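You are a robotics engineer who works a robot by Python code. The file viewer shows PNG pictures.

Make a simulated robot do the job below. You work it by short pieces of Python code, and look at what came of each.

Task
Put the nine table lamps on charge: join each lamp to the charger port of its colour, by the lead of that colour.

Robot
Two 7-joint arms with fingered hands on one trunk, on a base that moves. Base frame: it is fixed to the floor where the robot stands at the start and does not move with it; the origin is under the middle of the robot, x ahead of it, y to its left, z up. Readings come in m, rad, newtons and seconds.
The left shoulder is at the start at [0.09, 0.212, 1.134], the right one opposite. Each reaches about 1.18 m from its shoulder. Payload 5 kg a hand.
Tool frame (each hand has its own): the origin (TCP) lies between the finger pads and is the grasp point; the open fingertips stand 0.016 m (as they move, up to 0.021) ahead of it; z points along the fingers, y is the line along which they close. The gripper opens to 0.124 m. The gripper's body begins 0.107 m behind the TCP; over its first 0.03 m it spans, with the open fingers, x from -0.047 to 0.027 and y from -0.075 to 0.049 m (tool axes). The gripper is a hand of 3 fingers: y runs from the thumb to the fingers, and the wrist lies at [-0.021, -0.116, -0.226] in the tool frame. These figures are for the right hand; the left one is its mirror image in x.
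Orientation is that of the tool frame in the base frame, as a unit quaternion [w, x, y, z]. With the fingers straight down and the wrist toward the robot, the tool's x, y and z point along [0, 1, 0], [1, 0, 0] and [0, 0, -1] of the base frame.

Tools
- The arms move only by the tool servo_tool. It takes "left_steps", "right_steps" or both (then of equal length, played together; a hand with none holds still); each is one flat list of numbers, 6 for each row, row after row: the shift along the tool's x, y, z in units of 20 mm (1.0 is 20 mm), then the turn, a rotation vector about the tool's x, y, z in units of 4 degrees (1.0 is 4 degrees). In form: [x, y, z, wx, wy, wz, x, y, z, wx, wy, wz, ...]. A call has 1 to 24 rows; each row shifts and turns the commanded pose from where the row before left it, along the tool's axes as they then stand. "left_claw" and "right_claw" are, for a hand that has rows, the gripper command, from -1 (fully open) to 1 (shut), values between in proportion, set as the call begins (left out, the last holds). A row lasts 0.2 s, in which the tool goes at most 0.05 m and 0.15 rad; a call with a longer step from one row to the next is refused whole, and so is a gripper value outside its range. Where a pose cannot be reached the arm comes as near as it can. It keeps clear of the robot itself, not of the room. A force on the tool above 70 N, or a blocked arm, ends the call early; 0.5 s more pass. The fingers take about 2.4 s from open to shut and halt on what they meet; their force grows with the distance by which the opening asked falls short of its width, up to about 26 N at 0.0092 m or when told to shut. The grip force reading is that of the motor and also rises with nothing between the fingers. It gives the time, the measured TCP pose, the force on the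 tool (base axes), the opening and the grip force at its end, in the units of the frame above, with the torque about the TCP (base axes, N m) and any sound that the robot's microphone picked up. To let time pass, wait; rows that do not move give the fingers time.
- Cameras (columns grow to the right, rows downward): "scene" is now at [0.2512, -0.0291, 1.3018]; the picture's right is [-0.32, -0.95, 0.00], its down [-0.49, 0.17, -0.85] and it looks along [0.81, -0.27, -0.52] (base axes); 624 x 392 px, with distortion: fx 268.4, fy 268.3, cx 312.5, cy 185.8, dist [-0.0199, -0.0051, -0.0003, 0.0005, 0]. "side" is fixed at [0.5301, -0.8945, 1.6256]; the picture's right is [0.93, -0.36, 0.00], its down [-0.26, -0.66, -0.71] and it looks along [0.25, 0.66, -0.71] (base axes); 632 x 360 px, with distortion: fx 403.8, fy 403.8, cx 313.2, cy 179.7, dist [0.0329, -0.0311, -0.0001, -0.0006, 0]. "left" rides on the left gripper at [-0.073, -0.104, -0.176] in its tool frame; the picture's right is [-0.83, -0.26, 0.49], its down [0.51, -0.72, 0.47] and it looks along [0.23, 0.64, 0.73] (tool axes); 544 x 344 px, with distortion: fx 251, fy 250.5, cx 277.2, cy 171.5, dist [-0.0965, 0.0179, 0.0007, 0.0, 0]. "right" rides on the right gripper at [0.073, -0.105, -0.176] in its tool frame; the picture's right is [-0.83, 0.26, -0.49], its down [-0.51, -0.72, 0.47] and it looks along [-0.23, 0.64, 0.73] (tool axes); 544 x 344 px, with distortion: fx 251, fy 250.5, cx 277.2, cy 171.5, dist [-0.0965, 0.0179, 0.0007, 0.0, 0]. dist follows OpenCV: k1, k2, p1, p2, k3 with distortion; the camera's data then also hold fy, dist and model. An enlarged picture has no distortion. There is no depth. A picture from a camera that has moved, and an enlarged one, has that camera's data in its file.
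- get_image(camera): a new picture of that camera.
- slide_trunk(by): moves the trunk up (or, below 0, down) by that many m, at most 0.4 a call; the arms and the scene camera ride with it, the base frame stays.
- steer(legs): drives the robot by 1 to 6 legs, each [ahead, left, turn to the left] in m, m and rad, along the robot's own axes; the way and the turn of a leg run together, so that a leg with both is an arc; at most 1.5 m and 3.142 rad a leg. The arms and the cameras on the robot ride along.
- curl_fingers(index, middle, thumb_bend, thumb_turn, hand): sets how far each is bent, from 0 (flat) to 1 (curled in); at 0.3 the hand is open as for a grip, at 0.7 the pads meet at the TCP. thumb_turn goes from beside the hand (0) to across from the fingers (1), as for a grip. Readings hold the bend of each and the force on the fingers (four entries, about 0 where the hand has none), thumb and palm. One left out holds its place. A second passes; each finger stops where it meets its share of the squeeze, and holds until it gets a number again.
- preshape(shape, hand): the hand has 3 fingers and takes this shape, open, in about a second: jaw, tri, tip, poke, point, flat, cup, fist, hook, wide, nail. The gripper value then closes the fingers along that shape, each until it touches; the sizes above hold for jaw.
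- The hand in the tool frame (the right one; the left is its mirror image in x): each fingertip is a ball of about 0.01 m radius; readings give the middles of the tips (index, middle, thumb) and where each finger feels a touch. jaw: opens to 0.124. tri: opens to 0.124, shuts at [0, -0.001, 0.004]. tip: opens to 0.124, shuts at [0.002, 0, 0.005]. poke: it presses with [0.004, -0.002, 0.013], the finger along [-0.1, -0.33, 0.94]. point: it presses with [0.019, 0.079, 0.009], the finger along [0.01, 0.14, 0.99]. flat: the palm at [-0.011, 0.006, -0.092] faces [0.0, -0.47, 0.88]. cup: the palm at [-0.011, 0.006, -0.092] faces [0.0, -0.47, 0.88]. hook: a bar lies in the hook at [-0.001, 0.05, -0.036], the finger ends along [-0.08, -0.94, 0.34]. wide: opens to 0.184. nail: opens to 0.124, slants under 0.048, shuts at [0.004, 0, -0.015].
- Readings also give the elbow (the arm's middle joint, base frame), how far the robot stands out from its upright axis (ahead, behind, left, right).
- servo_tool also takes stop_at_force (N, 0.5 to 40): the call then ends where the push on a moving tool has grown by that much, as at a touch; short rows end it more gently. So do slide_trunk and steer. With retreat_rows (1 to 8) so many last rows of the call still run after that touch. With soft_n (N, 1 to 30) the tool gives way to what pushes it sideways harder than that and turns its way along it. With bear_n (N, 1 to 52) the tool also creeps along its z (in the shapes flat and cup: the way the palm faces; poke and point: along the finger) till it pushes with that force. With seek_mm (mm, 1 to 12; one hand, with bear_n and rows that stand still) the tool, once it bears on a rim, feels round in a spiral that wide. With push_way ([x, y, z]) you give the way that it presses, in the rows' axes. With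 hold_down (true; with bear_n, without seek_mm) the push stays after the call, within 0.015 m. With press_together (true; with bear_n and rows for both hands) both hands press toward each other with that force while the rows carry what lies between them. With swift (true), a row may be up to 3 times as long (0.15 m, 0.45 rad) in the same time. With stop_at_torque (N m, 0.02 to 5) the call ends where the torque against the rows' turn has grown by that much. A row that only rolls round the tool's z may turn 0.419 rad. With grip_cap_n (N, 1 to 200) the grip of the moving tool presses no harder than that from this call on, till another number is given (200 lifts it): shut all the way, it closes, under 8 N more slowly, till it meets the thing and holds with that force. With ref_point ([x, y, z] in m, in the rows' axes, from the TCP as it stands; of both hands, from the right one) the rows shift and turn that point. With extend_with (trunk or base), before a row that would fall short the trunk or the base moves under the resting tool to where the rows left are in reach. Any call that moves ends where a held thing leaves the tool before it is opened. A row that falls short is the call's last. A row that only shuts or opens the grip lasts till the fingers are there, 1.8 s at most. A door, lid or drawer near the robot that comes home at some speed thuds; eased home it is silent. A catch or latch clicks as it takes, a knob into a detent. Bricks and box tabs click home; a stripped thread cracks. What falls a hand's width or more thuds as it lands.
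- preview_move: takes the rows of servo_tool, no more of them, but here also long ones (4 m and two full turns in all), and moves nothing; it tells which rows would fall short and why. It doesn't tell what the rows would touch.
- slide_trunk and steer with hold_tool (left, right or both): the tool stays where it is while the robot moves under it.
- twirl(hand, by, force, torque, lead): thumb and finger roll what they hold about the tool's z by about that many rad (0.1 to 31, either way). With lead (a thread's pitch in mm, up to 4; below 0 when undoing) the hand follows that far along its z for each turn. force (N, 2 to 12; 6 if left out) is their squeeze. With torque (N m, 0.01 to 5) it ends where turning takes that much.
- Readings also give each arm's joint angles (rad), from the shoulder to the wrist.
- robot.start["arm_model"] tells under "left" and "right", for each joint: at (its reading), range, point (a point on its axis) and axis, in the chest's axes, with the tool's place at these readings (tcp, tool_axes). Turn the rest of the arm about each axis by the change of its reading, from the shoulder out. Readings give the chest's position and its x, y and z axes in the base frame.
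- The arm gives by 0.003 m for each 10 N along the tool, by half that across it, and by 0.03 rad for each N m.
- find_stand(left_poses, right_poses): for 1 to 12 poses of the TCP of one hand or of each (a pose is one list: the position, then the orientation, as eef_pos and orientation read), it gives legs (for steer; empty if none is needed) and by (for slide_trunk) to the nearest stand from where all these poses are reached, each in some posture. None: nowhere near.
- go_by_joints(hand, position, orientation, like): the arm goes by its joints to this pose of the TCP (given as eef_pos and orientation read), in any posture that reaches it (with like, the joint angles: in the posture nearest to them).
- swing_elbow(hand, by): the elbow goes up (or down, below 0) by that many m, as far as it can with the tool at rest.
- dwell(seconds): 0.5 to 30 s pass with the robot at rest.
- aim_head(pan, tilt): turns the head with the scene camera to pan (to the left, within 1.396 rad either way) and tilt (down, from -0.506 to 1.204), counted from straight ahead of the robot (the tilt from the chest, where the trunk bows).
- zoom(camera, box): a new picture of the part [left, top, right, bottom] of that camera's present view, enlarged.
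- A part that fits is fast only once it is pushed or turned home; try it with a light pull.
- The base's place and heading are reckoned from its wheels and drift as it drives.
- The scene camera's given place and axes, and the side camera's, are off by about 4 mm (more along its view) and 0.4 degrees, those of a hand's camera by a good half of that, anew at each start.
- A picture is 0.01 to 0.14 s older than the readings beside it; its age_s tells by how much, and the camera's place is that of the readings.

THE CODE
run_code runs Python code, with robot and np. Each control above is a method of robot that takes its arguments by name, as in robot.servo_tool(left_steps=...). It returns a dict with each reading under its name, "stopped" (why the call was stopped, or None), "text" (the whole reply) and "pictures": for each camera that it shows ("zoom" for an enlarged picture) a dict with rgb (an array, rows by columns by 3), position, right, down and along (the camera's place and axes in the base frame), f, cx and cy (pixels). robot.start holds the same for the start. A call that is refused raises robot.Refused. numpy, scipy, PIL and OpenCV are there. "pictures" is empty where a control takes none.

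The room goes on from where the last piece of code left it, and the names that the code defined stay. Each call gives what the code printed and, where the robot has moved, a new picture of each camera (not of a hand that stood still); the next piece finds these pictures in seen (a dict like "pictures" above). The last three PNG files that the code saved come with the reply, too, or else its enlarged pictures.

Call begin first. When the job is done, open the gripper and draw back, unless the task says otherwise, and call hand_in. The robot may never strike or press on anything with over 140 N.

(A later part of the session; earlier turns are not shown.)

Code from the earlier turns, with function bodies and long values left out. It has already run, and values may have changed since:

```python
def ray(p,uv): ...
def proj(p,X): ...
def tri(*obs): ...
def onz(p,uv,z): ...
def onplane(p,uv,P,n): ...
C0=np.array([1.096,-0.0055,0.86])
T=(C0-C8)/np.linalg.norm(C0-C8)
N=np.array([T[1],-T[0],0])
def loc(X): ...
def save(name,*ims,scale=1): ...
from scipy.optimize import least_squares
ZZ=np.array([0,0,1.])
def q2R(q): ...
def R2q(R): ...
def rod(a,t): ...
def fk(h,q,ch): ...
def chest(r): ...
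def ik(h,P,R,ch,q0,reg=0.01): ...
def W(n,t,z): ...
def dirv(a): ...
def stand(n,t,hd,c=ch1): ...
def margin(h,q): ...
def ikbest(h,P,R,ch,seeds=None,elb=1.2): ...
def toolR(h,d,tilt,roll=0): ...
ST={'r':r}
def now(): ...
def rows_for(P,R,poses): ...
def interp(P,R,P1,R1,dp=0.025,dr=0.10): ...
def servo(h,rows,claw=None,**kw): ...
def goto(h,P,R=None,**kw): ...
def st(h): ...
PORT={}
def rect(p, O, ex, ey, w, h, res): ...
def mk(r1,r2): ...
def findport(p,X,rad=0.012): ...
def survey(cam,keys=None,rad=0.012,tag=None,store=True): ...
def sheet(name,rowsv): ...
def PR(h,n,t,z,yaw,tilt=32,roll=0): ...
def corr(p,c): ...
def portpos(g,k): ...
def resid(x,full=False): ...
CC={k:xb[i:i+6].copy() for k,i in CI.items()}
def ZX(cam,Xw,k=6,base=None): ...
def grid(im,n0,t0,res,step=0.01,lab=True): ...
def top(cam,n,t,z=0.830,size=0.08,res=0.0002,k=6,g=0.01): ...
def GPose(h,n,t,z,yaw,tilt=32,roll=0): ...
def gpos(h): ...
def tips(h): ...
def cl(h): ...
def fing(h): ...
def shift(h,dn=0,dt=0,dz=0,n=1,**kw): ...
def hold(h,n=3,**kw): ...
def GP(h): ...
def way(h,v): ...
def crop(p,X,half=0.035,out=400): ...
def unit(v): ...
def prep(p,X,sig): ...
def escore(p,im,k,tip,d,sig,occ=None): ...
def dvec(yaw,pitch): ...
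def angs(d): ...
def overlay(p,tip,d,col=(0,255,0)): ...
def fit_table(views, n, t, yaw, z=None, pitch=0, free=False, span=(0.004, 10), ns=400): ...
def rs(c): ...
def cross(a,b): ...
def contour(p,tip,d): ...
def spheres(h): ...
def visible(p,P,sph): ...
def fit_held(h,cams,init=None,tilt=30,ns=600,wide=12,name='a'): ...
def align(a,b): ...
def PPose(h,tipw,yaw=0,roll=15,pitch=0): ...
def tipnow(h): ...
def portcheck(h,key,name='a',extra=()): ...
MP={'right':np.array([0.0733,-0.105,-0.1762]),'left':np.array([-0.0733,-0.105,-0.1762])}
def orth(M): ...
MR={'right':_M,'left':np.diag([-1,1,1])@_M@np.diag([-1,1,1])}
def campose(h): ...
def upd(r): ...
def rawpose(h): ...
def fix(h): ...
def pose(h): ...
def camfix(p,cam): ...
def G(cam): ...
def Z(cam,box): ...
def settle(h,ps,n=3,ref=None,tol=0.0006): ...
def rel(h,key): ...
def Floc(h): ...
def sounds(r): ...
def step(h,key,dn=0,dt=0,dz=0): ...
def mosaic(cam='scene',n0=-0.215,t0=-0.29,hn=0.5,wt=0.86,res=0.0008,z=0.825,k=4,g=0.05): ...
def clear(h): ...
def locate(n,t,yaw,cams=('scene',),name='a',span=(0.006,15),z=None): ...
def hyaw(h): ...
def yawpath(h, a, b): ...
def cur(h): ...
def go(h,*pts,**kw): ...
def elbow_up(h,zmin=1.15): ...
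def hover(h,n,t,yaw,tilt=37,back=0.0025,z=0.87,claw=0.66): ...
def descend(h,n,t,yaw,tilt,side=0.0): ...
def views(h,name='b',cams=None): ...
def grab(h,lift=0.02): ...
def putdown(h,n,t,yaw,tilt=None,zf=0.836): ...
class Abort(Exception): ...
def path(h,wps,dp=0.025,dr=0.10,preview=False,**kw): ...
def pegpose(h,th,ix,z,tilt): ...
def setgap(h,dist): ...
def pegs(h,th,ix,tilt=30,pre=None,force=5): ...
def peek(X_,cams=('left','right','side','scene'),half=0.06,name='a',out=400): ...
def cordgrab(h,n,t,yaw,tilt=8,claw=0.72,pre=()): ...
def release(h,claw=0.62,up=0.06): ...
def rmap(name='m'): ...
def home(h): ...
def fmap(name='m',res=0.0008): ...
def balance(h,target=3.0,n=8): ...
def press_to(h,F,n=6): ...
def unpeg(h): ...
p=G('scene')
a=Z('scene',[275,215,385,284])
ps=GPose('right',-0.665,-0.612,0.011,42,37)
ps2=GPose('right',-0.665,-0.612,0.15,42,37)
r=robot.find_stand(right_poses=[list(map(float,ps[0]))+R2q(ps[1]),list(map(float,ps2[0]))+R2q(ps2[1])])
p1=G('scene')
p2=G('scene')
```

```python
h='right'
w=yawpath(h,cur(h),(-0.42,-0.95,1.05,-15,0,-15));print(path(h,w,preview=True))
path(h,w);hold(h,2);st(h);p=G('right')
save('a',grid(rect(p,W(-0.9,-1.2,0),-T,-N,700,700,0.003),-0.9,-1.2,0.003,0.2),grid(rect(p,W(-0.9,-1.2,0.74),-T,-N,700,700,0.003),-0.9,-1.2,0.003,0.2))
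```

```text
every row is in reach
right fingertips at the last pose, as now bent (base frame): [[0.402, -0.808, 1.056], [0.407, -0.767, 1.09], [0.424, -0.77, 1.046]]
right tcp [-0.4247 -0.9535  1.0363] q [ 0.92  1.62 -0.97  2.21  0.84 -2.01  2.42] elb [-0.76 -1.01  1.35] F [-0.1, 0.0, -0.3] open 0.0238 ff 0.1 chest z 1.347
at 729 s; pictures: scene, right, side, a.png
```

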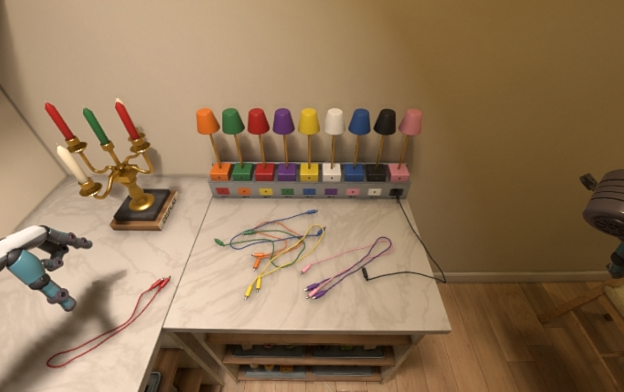

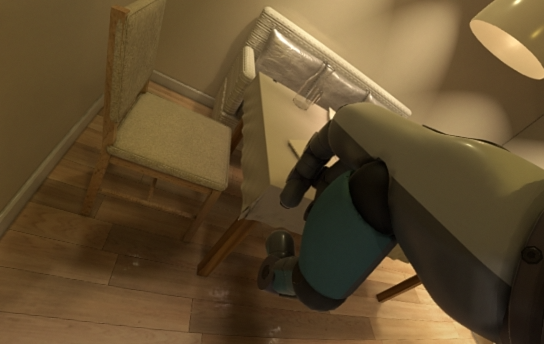

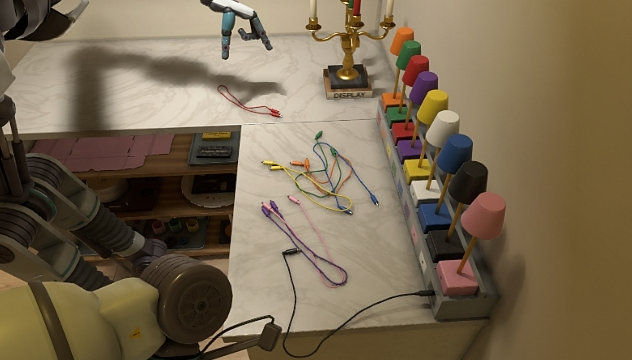

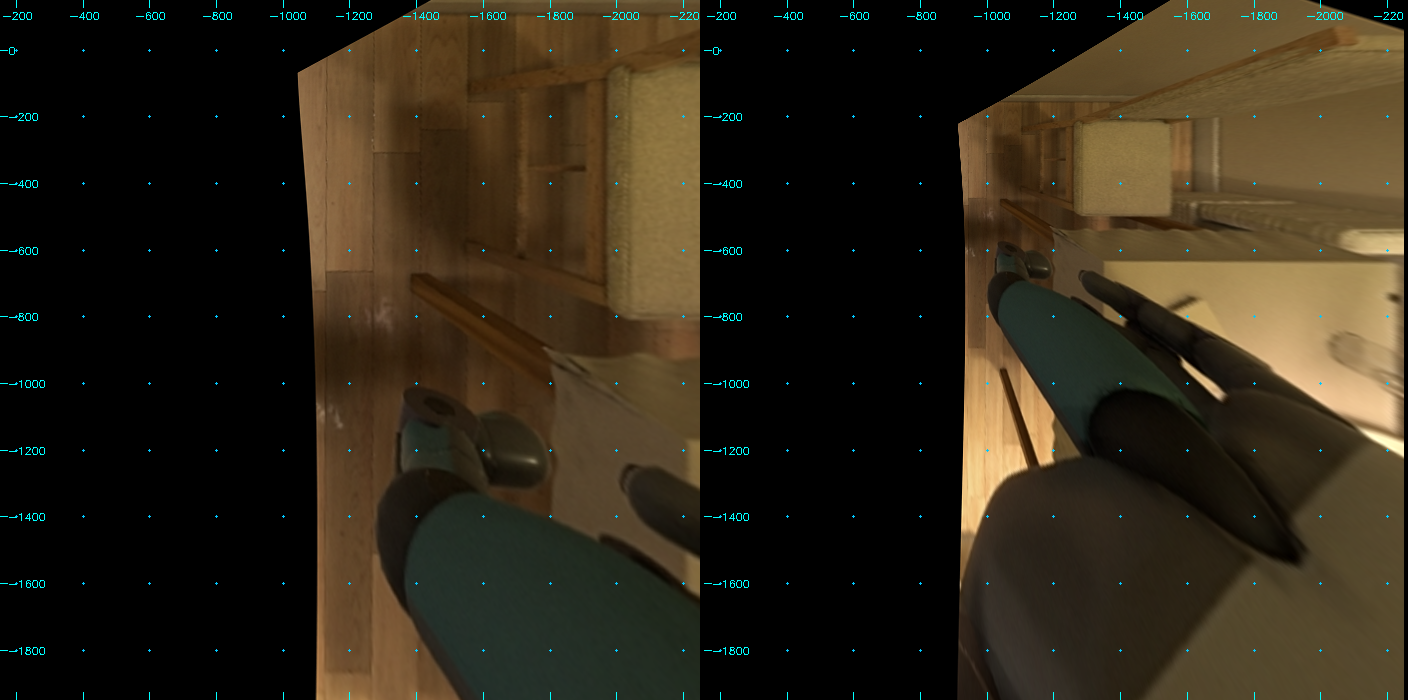

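```python
go('right',(-0.33,-0.75,1.02,50,20,0),(-0.30,-0.60,1.0,70,20,0));st('right')
go('left',(-0.33,0.02,1.0,-70,20,0),(-0.30,-0.08,1.0,-70,20,0));st('left')
BASE0=ST['r']['robot x, y, heading']
r=upd(robot.steer(legs=[[-0.12,0,0],[-0.19,-0.2,0]]));print(r['stopped'],r['robot x, y, heading'],loc(np.r_[r['robot x, y, heading'][:2],0]));st('left');st('right')
upd(robot.aim_head(pan=0,tilt=1.1));
```

```text
right tcp [-0.2999 -0.597   0.9847] q [ 0.85  1.41 -0.96  2.41  0.56 -1.04  1.69] elb [-0.71 -0.99  1.27] F [0.6, 0.0, -0.7] open 0.0238 ff 0.0 chest z 1.3466
left tcp [-0.2976 -0.0821  0.9831] q [ 1.86  1.28 -2.01  2.43  0.48 -1.06  1.96] elb [-0.63  0.35  1.32] F [-0.2, 0.0, -0.7] open 0.1159 ff 0.1 chest z 1.3403
None [-0.1367, -0.1682, -0.296] [-1.1293 -0.5204  0.    ]
left tcp [-0.6028 -0.2902  0.9828] q [ 1.86  1.29 -2.01  2.43  0.48 -1.05  1.96] elb [-0.93  0.14  1.32] F [0.6, -0.6, -1.2] open 0.1159 ff 0.1 chest z 1.3404
right tcp [-0.6077 -0.8067  0.9848] q [ 0.87  1.42 -0.95  2.42  0.56 -1.05  1.69] elb [-1.02 -1.2   1.27] F [0.0, 0.2, -0.3] open 0.0238 ff 0.0 chest z 1.3404
at 744 s; pictures: scene, right, left, side
```

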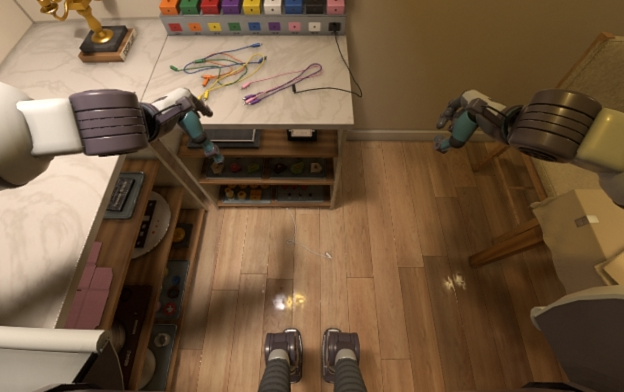

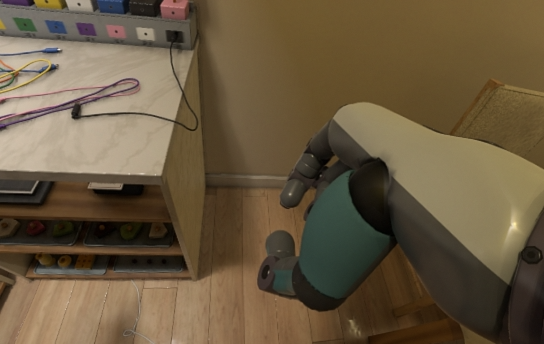

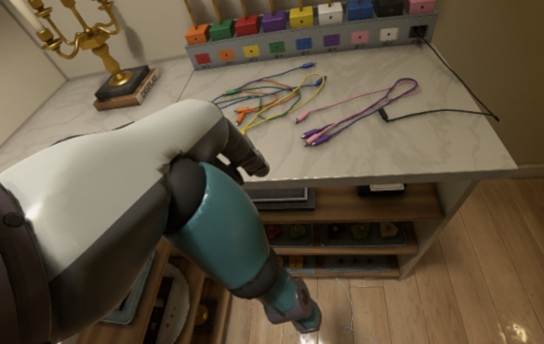

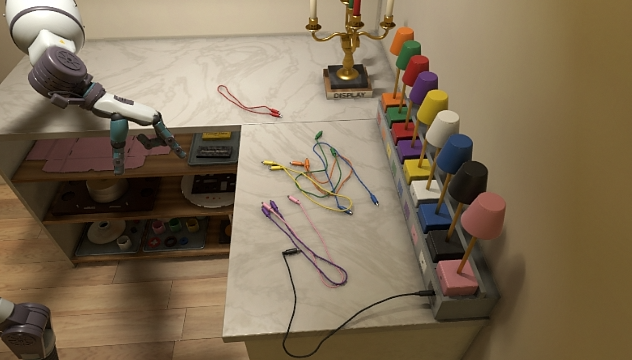

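```python
for hh in ['left','right']:
    for i in range(2): r=upd(robot.swing_elbow(hand=hh,by=-0.2))
    st(hh)
for i in range(3):
    r=upd(robot.slide_trunk(by=-0.1));print(r['stopped'],loc(r['chest position']),r['chest axes'][0],r['stands out'],'head',loc(G('scene')['position']));st('left');st('right')
```

```text
left tcp [-0.6027 -0.2896  0.9829] q [ 0.3   0.54 -0.04  2.44  0.42 -1.61  0.91] elb [-1.06 -0.07  0.92] F [0.9, -0.3, -0.6] open 0.1159 ff 0.1 chest z 1.3403
right tcp [-0.6086 -0.8052  0.9839] q [ 0.28  0.26  0.24  2.42  0.4  -1.71  0.55] elb [-1.06 -0.86  0.87] F [0.4, 0.3, -0.3] open 0.0238 ff 0.1 chest z 1.3408
None [-1.0747 -0.5217  1.2346] [0.842, -0.2578, -0.4739] [0.609, 0.264, 0.517, 0.474] head [-0.9319 -0.5199  1.3574]
left tcp [-0.6043 -0.2896  0.8721] q [ 0.43  0.48  0.02  2.51  0.41 -1.66  0.86] elb [-1.05 -0.09  0.8 ] F [0.6, -0.2, 0.1] open 0.1159 ff 0.0 chest z 1.2346
right tcp [-0.6074 -0.8048  0.8853] q [ 0.4   0.37  0.24  2.5   0.47 -1.7   0.67] elb [-1.06 -0.91  0.78] F [0.6, 0.4, -0.2] open 0.0238 ff 0.0 chest z 1.2346
None [-1.0588 -0.52    1.1382] [0.792, -0.2425, -0.5603] [0.591, 0.291, 0.506, 0.501] head [-0.9058 -0.5198  1.2533]
left tcp [-0.6214 -0.2898  0.7386] q [ 0.44  0.45  0.03  2.51  0.4  -1.67  0.83] elb [-1.07 -0.1   0.7 ] F [0.7, -0.5, 0.7] open 0.1159 ff 0.0 chest z 1.1382
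right tcp [-0.6221 -0.8057  0.7568] q [ 0.41  0.43  0.23  2.51  0.5  -1.67  0.72] elb [-1.09 -0.94  0.7 ] F [0.0, 0.0, -0.1] open 0.0238 ff 0.1 chest z 1.1382
None [-1.037  -0.5205  1.0442] [0.7439, -0.2278, -0.6282] [0.579, 0.303, 0.495, 0.532] head [-0.8776 -0.5198  1.149 ]
left tcp [-0.6322 -0.2895  0.6094] q [ 0.45  0.43  0.04  2.51  0.4  -1.68  0.81] elb [-1.09 -0.11  0.6 ] F [-0.2, -0.9, -0.2] open 0.1159 ff 0.0 chest z 1.0442
right tcp [-0.6309 -0.807   0.6263] q [ 0.4   0.49  0.21  2.51  0.52 -1.63  0.78] elb [-1.1  -0.97  0.62] F [0.5, -0.1, -0.3] open 0.0238 ff 0.1 chest z 1.0442
at 762 s; pictures: scene, right, left, side
```

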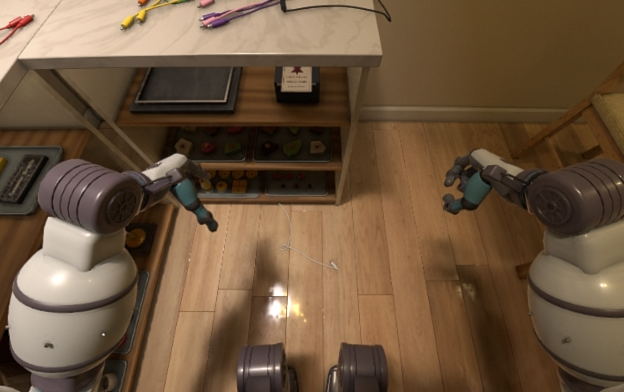

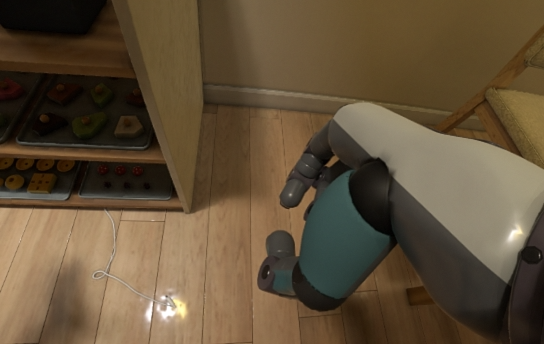

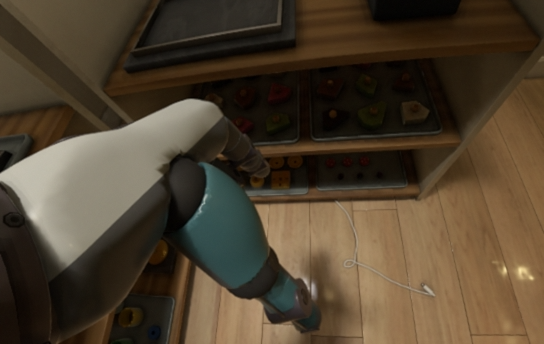

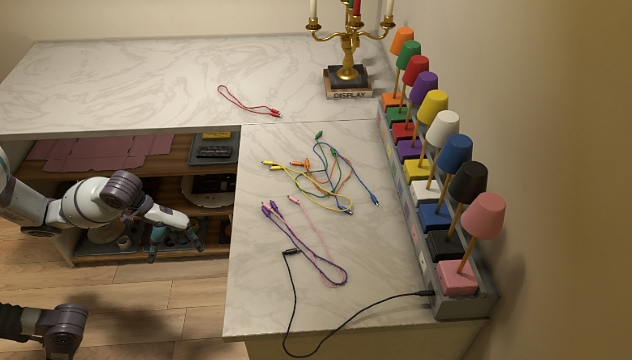

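```python
for i in range(2):
    r=upd(robot.slide_trunk(by=-0.08));print(r['stopped'],loc(r['chest position']),r['stands out']);st('left');st('right')
w=yawpath('right',cur('right'),(-0.65,-0.70,0.22,55,25,0))+[GPose('right',-0.665,-0.612,0.10,42,37),GPose('right',-0.665,-0.612,0.011,42,37)]
print(path('right',w,preview=True))
```

```text
None [-1.0094 -0.5201  0.9551] [0.573, 0.306, 0.492, 0.549]
left tcp [-0.6404 -0.2882  0.4934] q [ 0.45  0.42  0.05  2.51  0.4  -1.68  0.8 ] elb [-1.1  -0.11  0.52] F [-0.2, -0.7, 0.5] open 0.1159 ff 0.0 chest z 0.9551
right tcp [-0.6371 -0.8069  0.5127] q [ 0.39  0.53  0.2   2.51  0.53 -1.61  0.82] elb [-1.11 -0.98  0.55] F [0.4, 0.1, -0.1] open 0.0238 ff 0.0 chest z 0.9551
None [-0.9863 -0.5209  0.8734] [0.573, 0.302, 0.489, 0.559]
left tcp [-0.6426 -0.2895  0.3891] q [ 0.45  0.42  0.05  2.51  0.4  -1.68  0.79] elb [-1.1  -0.11  0.44] F [-0.7, -0.3, -0.6] open 0.1159 ff 0.1 chest z 0.8734
right tcp [-0.6388 -0.8085  0.4076] q [ 0.38  0.56  0.19  2.51  0.54 -1.59  0.84] elb [-1.11 -0.99  0.48] F [-0.3, -0.3, 0.7] open 0.0238 ff 0.1 chest z 0.8734
every row is in reach
right fingertips at the last pose, as now bent (base frame): [[0.289, -0.413, 0.01], [0.242, -0.405, 0.033], [0.268, -0.373, 0.01]]
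at 768 s; pictures: scene, right, left, side
```

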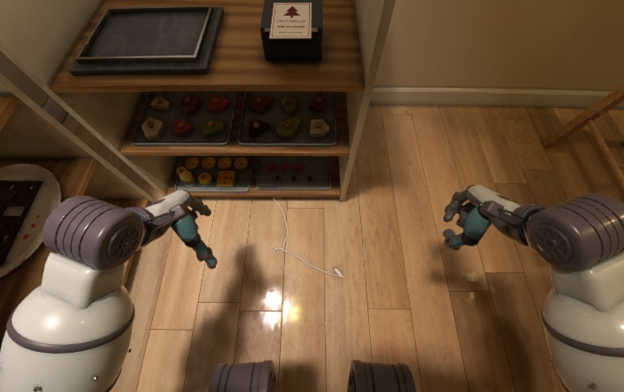

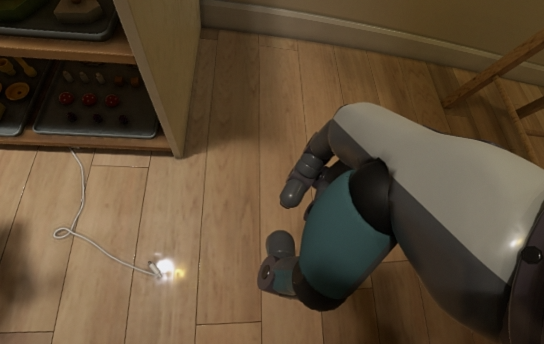

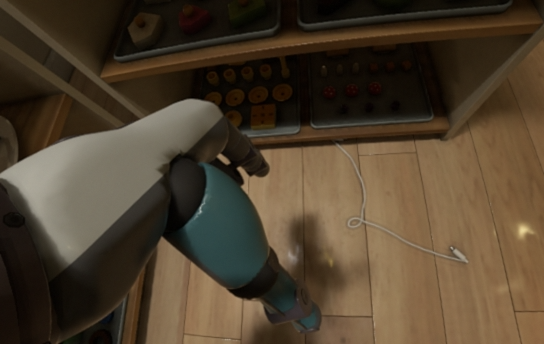

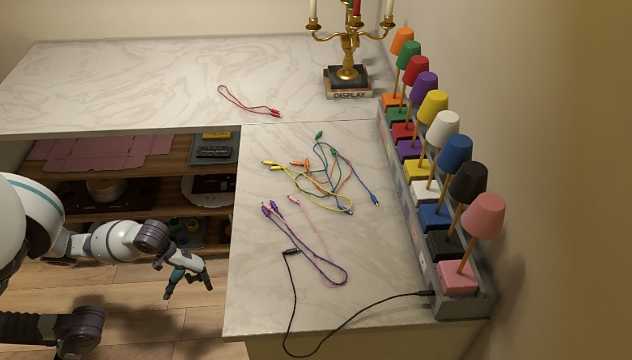

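```python
h='right'
go(h,(-0.64,-0.72,0.25,70,15,0),(-0.63,-0.60,0.12,70,10,0),dp=0.02);hold(h,3,claw=0.72);st(h)
save('m',mosaic('right',n0=-0.60,t0=-0.50,hn=0.22,wt=0.28,res=0.0005,z=0.002,k=3,g=0.02),mosaic('left',n0=-0.60,t0=-0.50,hn=0.22,wt=0.28,res=0.0005,z=0.002,k=4,g=0.02))
```

```text
right tcp [-0.6301 -0.6012  0.1029] q [ 0.47  0.37 -0.6   1.92 -0.46 -1.    1.28] elb [-1.1  -0.88  0.42] F [0.2, 0.1, 0.6] open 0.0182 ff 0.0 chest z 0.8709
at 777 s; pictures: scene, right, side, m.png
```

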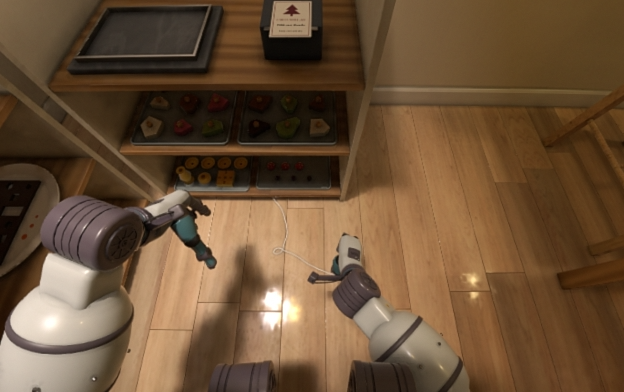

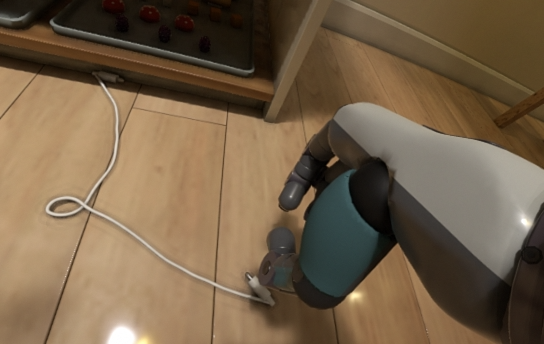

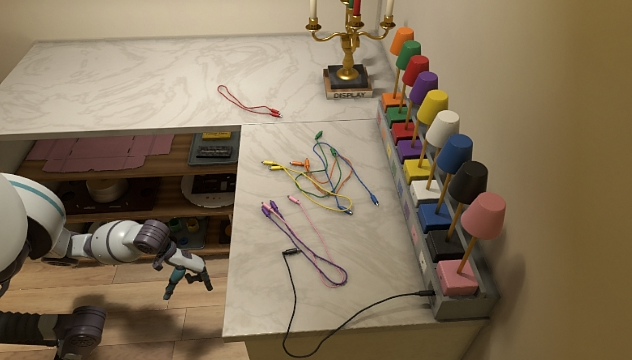

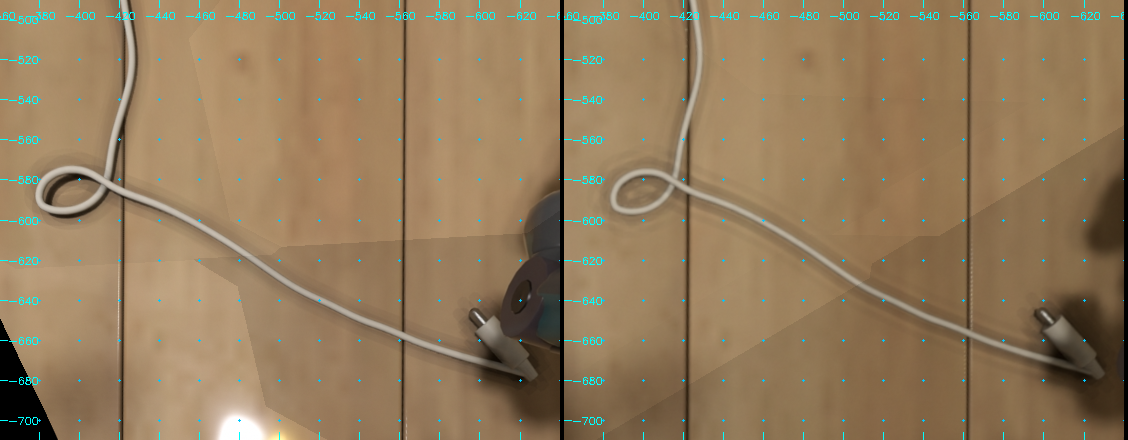

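```python
n,t,yaw,tilt=-0.611,-0.478,57,8
go(h,(n,t,0.10,yaw,tilt,0),(n,t,0.04,yaw,tilt,0),dp=0.012);ps=GPose(h,n,t,0.03,yaw,tilt);path(h,[ps],dp=0.005);settle(h,ps,ref=GP(h),tol=0.001);st(h)
r=shift(h,dz=-0.028,n=22,stop_at_force=3.5);hold(h,2);print(gpos(h));fing(h)
ims=peek(W(n,t,0.004),cams=(h,),half=0.045,name=None,out=320)
r=hold(h,8,claw=1,grip_cap_n=8,bear_n=3,push_way=way(h,-ZZ))
shift(h,dz=0.008,n=2);hold(h,3,claw=1,grip_cap_n=26);shift(h,dz=0.02,n=3);hold(h,1)
ims+=peek(W(*gpos(h)),cams=(h,'left'),half=0.045,name=None,out=320);save('a',*ims)
```

```text
right tcp [-0.6129 -0.4799  0.0148] q [ 0.8   0.24 -1.03  1.52 -0.57 -1.27  1.84] elb [-0.96 -0.81  0.38] F [0.3, 0.8, 0.3] open 0.0177 ff 0.0 chest z 0.8711
STOPPED stopped in row 19 (right hand): the force on the tool changed by as much as was asked; the commanded pose now lies on the row's line, as far along as 
[-0.6117 -0.4773  0.0111]
tips [0.0045, 0.0186, -0.015] [0.0021, -0.0196, -0.0169] ff [0.2, 0.0, 0.1, 0.1, 0.5, 0.1] touch [None, None, [-0.0028, -0.0114, -0.0065]] open 0.0174 grip 0.1 F [-0.45, 0.25, 0.72]
at 799 s; pictures: scene, right, side, a.png
```

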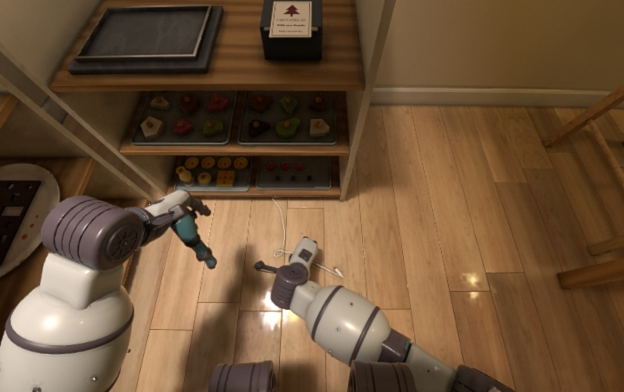

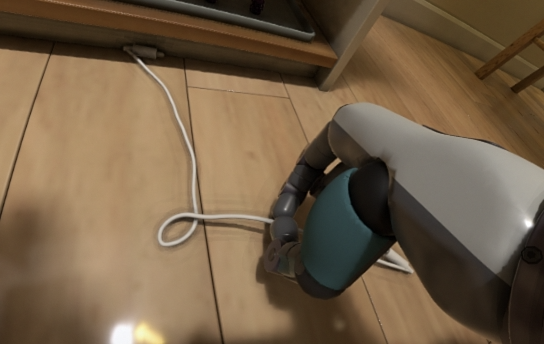

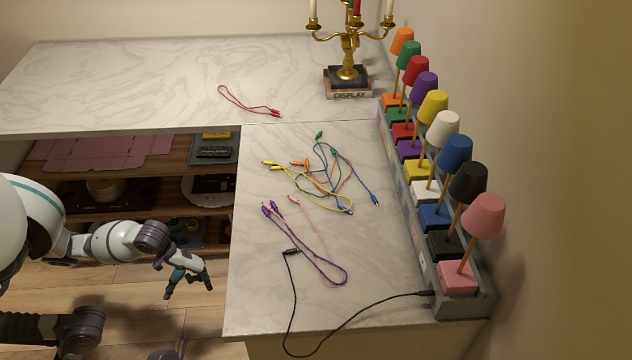

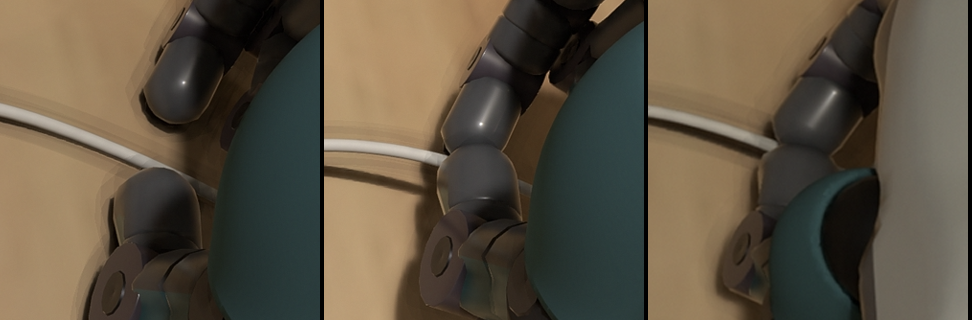

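```python
r=go(h,(-0.64,-0.60,0.08,60,10,0),(-0.64,-0.72,0.2,65,12,0),dp=0.012,dr=0.06);r=go(h,(-0.62,-0.76,0.36,70,15,0),dp=0.015);hold(h,3);st(h)
for by in [0.16,0.16,0.145]:
    r=upd(robot.slide_trunk(by=by));print(r['stopped'],sounds(r),loc(r['chest position']),r['stands out']);st('left');st('right')
    if r['stopped']:break
```

```text
right tcp [-0.6171 -0.7592  0.3442] q [ 0.7   1.21 -0.75  2.46 -0.03 -1.16  1.76] elb [-0.97 -1.17  0.66] F [-0.8, -0.1, -1.0] open 0.0 ff 11.7 chest z 0.8699
None [] [-1.0353 -0.5191  1.0414] [0.572, 0.303, 0.478, 0.637]
left tcp [-0.6425 -0.2896  0.5461] q [ 0.43  0.4   0.02  2.4   0.39 -1.69  0.77] elb [-1.09 -0.12  0.59] F [0.0, 0.6, -1.3] open 0.1159 ff 0.1 chest z 1.0414
right tcp [-0.6185 -0.7611  0.5032] q [ 0.32  0.78 -0.26  2.37  0.11 -1.18  1.21] elb [-1.11 -1.06  0.69] F [-1.2, -0.3, 0.6] open 0.0 ff 11.6 chest z 1.0414
None [] [-1.0671 -0.5212  1.1951] [0.572, 0.277, 0.469, 0.512]
left tcp [-0.6431 -0.2889  0.7042] q [ 0.37  0.38  0.    2.35  0.39 -1.72  0.75] elb [-1.09 -0.13  0.74] F [0.2, 0.3, 0.0] open 0.1159 ff 0.1 chest z 1.1951
right tcp [-0.6189 -0.7611  0.6646] q [ 0.2   0.47 -0.08  2.33  0.15 -1.25  0.84] elb [-1.16 -0.95  0.77] F [-0.5, -0.5, 0.0] open 0.0 ff 11.3 chest z 1.1951
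None [] [-1.1169 -0.52    1.3448] [0.572, 0.26, 0.458, 0.43]
left tcp [-0.645  -0.2887  0.8499] q [ 0.19  0.36 -0.02  2.24  0.38 -1.7   0.73] elb [-1.1  -0.14  0.89] F [0.3, -0.4, 0.3] open 0.1159 ff 0.0 chest z 1.3448
right tcp [-0.619  -0.761   0.8086] q [ 0.03  0.3  -0.02  2.23  0.16 -1.27  0.65] elb [-1.17 -0.88  0.89] F [-0.2, 0.3, 0.4] open 0.0 ff 11.3 chest z 1.3448
at 818 s; pictures: scene, right, left, side
```

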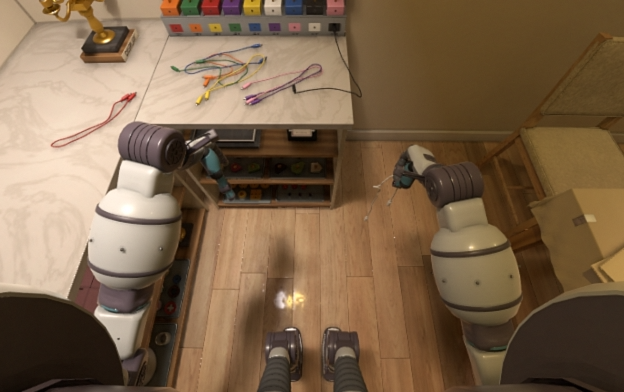

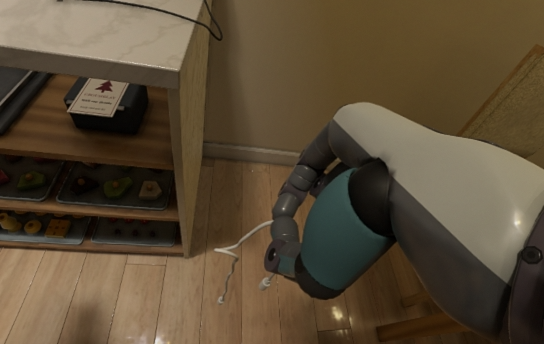

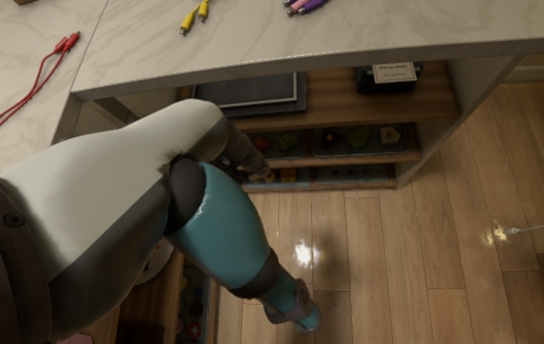

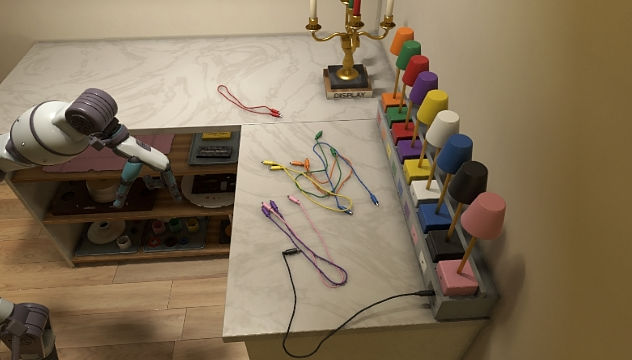

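```python
go('left',(-0.60,-0.27,1.03,-70,20,0))
for i in range(2):
    z=ST['r']['left_elbow'][2]
    if z<1.25: upd(robot.swing_elbow(hand='left',by=float(min(0.2,1.3-z))))
st('left')
go(h,(-0.57,-0.74,1.05,75,12,0),dp=0.015);elbow_up(h,1.15);go(h,(-0.54,-0.72,1.33,80,10,0),dp=0.015);elbow_up(h,1.3);hold(h,8);st(h)
upd(robot.aim_head(pan=-0.1,tilt=0.7));a=G('scene');b=G('left')
X_=W(-0.54,-0.70,1.1);save('a',*peek(X_,cams=('scene','left'),half=0.3,name=None,out=500))
```

```text
left tcp [-0.5953 -0.2725  1.0141] q [ 1.5   1.35 -1.56  2.42  0.6  -1.1   1.78] elb [-0.97  0.15  1.3 ] F [-0.1, 0.7, 0.0] open 0.1159 ff 0.1 chest z 1.3471
right tcp [-0.5399 -0.7219  1.3156] q [ 1.59  0.95 -0.77  2.22  1.19 -1.82  1.26] elb [-0.8  -1.11  1.29] F [-0.2, 0.4, -0.5] open 0.0 ff 11.9 chest z 1.3469
at 843 s; pictures: scene, right, left, side, a.png
```

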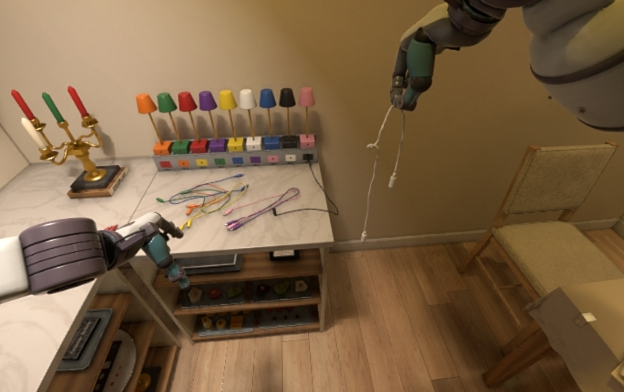

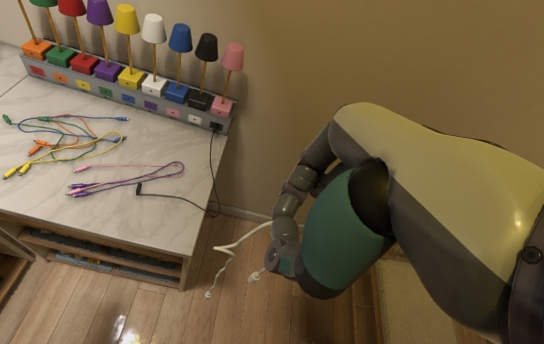

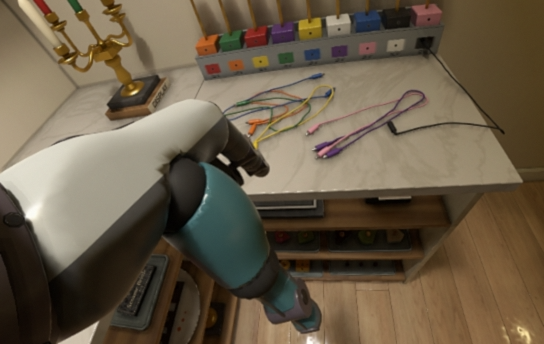

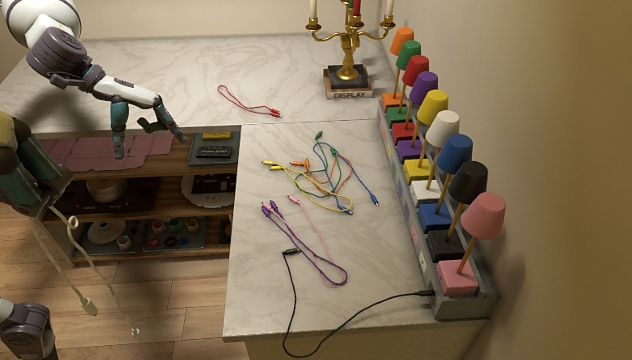

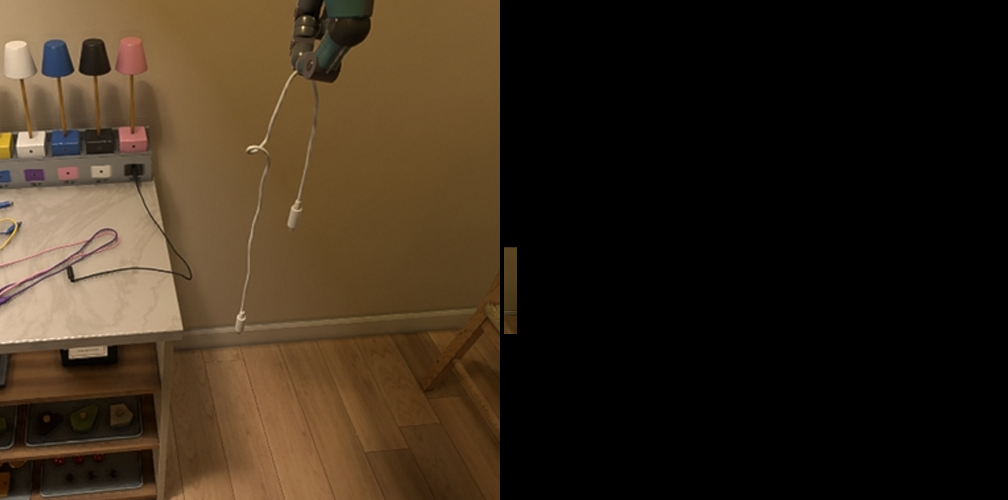

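```python
r=upd(robot.steer(legs=[[0.19,0.2,0],[0.11,0,0]]));print(r['stopped'],r['robot x, y, heading'],loc(np.r_[r['robot x, y, heading'][:2],0]),sounds(r));st('left');st('right')
upd(robot.aim_head(pan=0,tilt=0.75));upd(robot.dwell(seconds=2))
NEW=[]
for cam in ['scene','left','right']:
    o,vs=survey(cam,rad=0.02,store=False);NEW+=[x for x in o if x['s']>0.4]
    print(cam,[(x['key'],(x['d'][1:]*1000).round(1).tolist()) for x in o if x['s']>0.4])
```

```text
None [0.2018, -0.0649, -0.298] [-0.8365 -0.3215  0.    ] []
left tcp [-0.2983 -0.0715  1.016 ] q [ 1.5   1.35 -1.56  2.43  0.6  -1.1   1.77] elb [-0.67  0.35  1.3 ] F [-0.1, -0.5, -0.4] open 0.1159 ff 0.1 chest z 1.347
right tcp [-0.2427 -0.5222  1.3161] q [ 1.59  0.95 -0.77  2.22  1.19 -1.82  1.26] elb [-0.5  -0.91  1.29] F [0.1, 0.2, -0.8] open 0.0 ff 11.9 chest z 1.347
scene [('C0', [-9.0, 3.6]), ('C1', [-8.3, 3.0]), ('C2', [-7.9, 2.6]), ('C3', [-7.5, 1.8]), ('C4', [-7.2, 1.3]), ('C5', [-7.1, 1.0]), ('C6', [-7.0, 0.3]), ('C7', [-7.0, 0.1]), ('L0', [-9.0, 3.2]), ('L1', [-8.4, 2.6]), ('L2', [-7.9, 2.5]), ('L3', [-7.6, 1.7]), ('L4', [-7.2, 1.4]), ('L5', [-7.1, 1.0]), ('L6', [-7.0, 0.4]), ('L7', [-7.1, 0.3]), ('L8', [-7.3, -0.3])]
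left [('C0', [-7.4, 2.8]), ('C1', [-6.7, 2.1]), ('C2', [-6.1, 1.7]), ('C3', [-5.8, 1.1]), ('C4', [-5.6, 0.7]), ('C5', [-5.6, 0.1]), ('C6', [-5.7, -0.5]), ('L0', [-7.4, 2.2]), ('L1', [-6.8, 1.6]), ('L2', [-6.4, 1.1]), ('L3', [-6.0, 0.8]), ('L4', [-5.9, 0.3]), ('L5', [-5.8, -0.1]), ('L6', [-5.9, -0.6])]
right [('C1', [-13.4, 8.9]), ('C4', [-9.3, 5.2]), ('C5', [-8.6, 3.7]), ('C6', [-8.2, 2.4]), ('C7', [-8.2, 1.3]), ('L1', [-13.3, 8.1]), ('L2', [-11.6, 7.0]), ('L3', [-10.2, 6.1]), ('L5', [-8.6, 4.0]), ('L6', [-8.0, 2.8]), ('L7', [-8.2, 1.4]), ('L8', [-8.6, 0.3])]
at 854 s; pictures: scene, right, left, side, 1464_zoom.png, 1465_zoom.png, 1466_zoom.png
```

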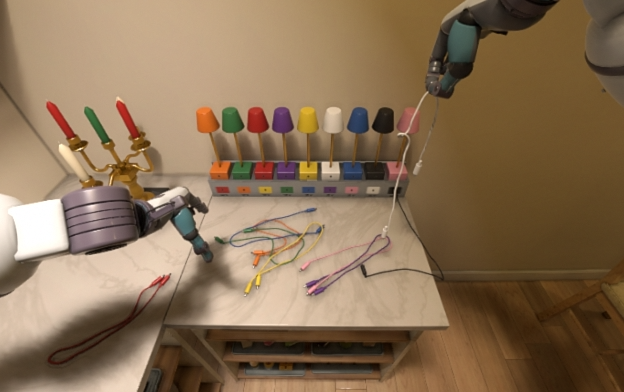

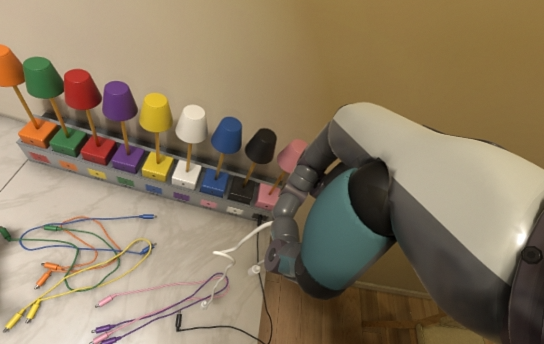

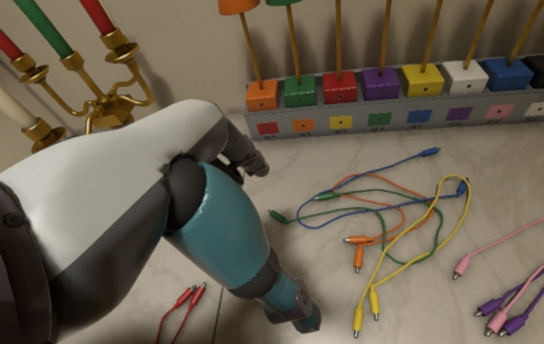

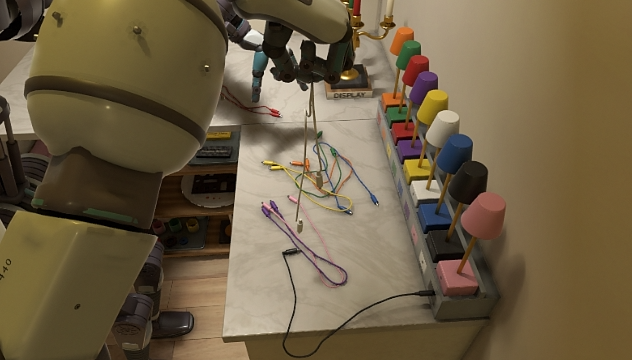

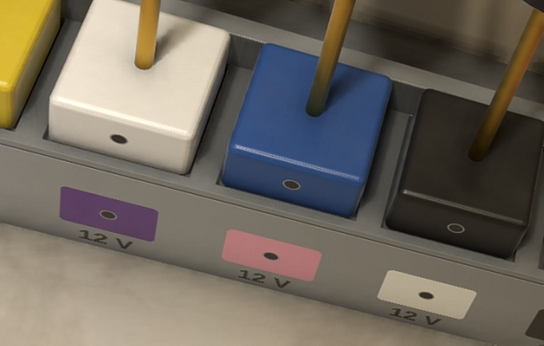

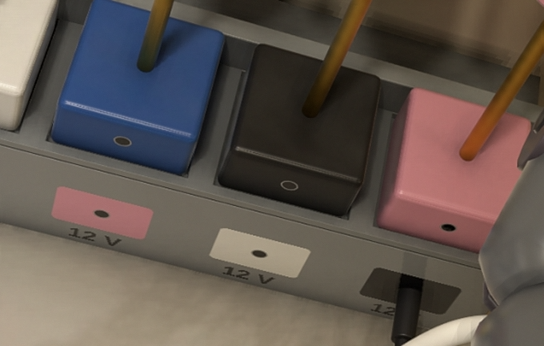

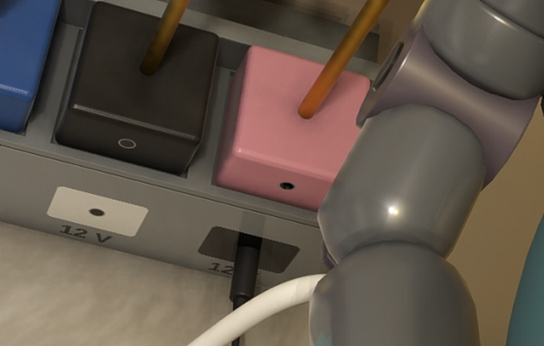

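```python
DRIFT=[np.eye(3),np.zeros(3)]
def refit(NEW):
    global C0,N,T
    c=PORT['C4'].copy()
    def f(x):
        Q=rod(ZZ,x[2]);o_=[]
        for o in NEW:
            X_=c+Q@(PORT[o['key']]-c)+[x[0],x[1],0];p=o['p'];o_.append((proj(p,X_)-o['uv'])/p['f']*np.linalg.norm(X_-p['position'])*1000)
        return np.ravel(o_)
    s=least_squares(f,np.zeros(3),loss='soft_l1',f_scale=0.5,x_scale=.001);x=s.x;e=f(x).reshape(-1,2);print(x)
    for cam in ['scene','left','right']:
        m=[i for i,o in enumerate(NEW) if o['cam']==cam]
        if m:print(cam,np.median(e[m],0).round(2),e[m].std(0).round(2))
    Q=rod(ZZ,x[2]);t=c-Q@c+[x[0],x[1],0]
    for k in PORT:PORT[k]=Q@PORT[k]+t
    C0=Q@C0+t;N=Q@N;T=Q@T;DRIFT[0]=Q@DRIFT[0];DRIFT[1]=Q@DRIFT[1]+t
def camfix(p,cam):
    if cam in MP:
        P,R=fix(cam);p=dict(p);p['position']=P+R@MP[cam];p['right'],p['down'],p['along']=(R@MR[cam]).T
    p=corr(p,CC[cam])
    if cam=='side':
        p['position']=DRIFT[0]@p['position']+DRIFT[1]
        for k in ('right','down','along'):p[k]=DRIFT[0]@p[k]
    return p
refit(NEW);print(loc(PORT['C0']),loc(PORT['L8']),loc(np.r_[ST['r']['robot x, y, heading'][:2],0]))
o,vs=survey('side',store=False);print([(x['key'],(x['d'][1:]*1000).round(1).tolist()) for x in o][::3])
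rmap()
```

```text
[-0.0002 -0.0073 -0.0068]
scene [-0.15 -0.22] [0.04 0.1 ]
left [ 0.67 -0.98] [0.44 0.33]
right [-1.54  0.43] [0.53 0.35]
[0.0015 0.0041 0.8588] [ 0.007  -0.6024  0.9177] [-0.8383 -0.3202  0.    ]
[('C0', [-0.2, 0.3]), ('C3', [0.1, -0.1]), ('C6', [-0.1, 0.2]), ('L0', [-0.2, -0.0]), ('L3', [-0.3, 0.1]), ('L6', [-0.1, 0.2])]
at 859 s; pictures: m.png
```

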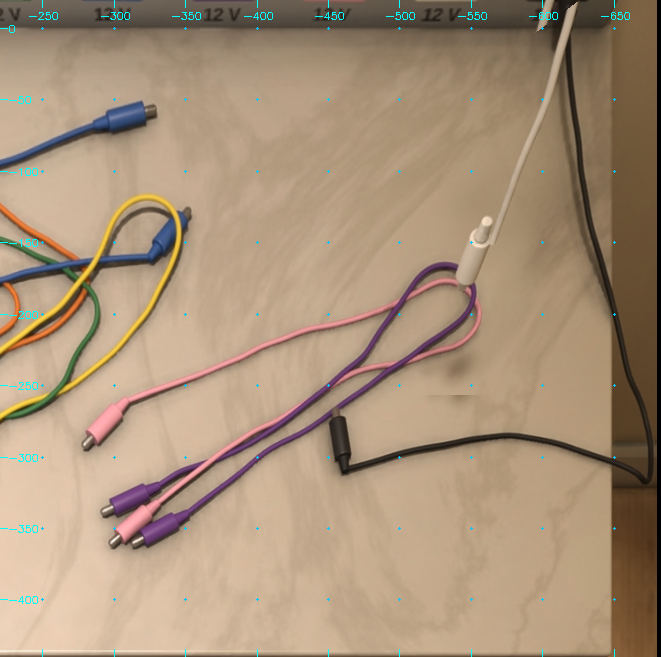

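```python
X_,e=tri((G('scene'),(385,233)),(G('side'),(300,226)));print(loc(X_),e)
X2,e=tri((G('scene'),(417,168)),(G('side'),(319,181)));print(loc(X2),e)
a=peek(X_,cams=('scene','side','right'),half=0.05,name=None,out=340)+peek(X2,cams=('scene','side'),half=0.05,name=None,out=340);save('a',*a)
```

```text
[-0.2686 -0.4955  0.9697] [0.6, 0.6]
[-0.2333 -0.5397  1.147 ] [2.0, 2.0]
at 863 s; pictures: a.png
```

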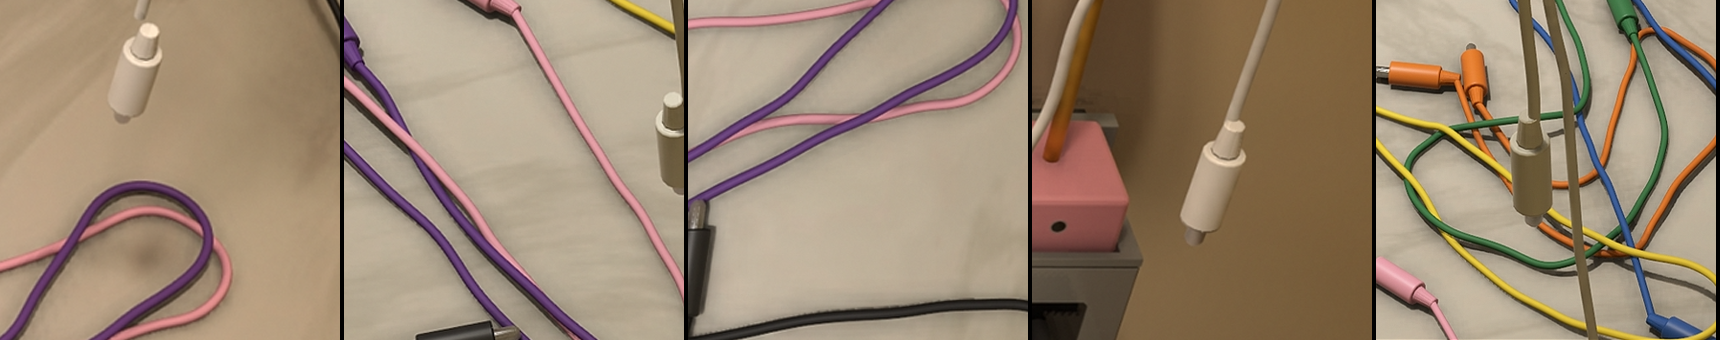

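```python
home('left')
go(h,(-0.32,-0.535,1.25,80,10,0),dp=0.004,dr=0.04);upd(robot.dwell(seconds=12));st(h)
ims=[]
for i in range(3):
    upd(robot.dwell(seconds=0.5));ims.append(top('scene',-0.345,-0.51,0.88,size=0.16,res=0.0005,k=4,g=0.02))
ims.append(top('right',-0.345,-0.51,0.88,size=0.16,res=0.0005,k=2,g=0.02));save('a',*ims)
```

```text
right tcp [-0.3199 -0.5368  1.2339] q [ 1.46  1.17 -0.82  2.46  1.17 -1.66  1.38] elb [-0.59 -0.96  1.29] F [-0.7, 0.9, -0.8] open 0.0 ff 11.5 chest z 1.3476
at 892 s; pictures: scene, right, left, side, a.png
```

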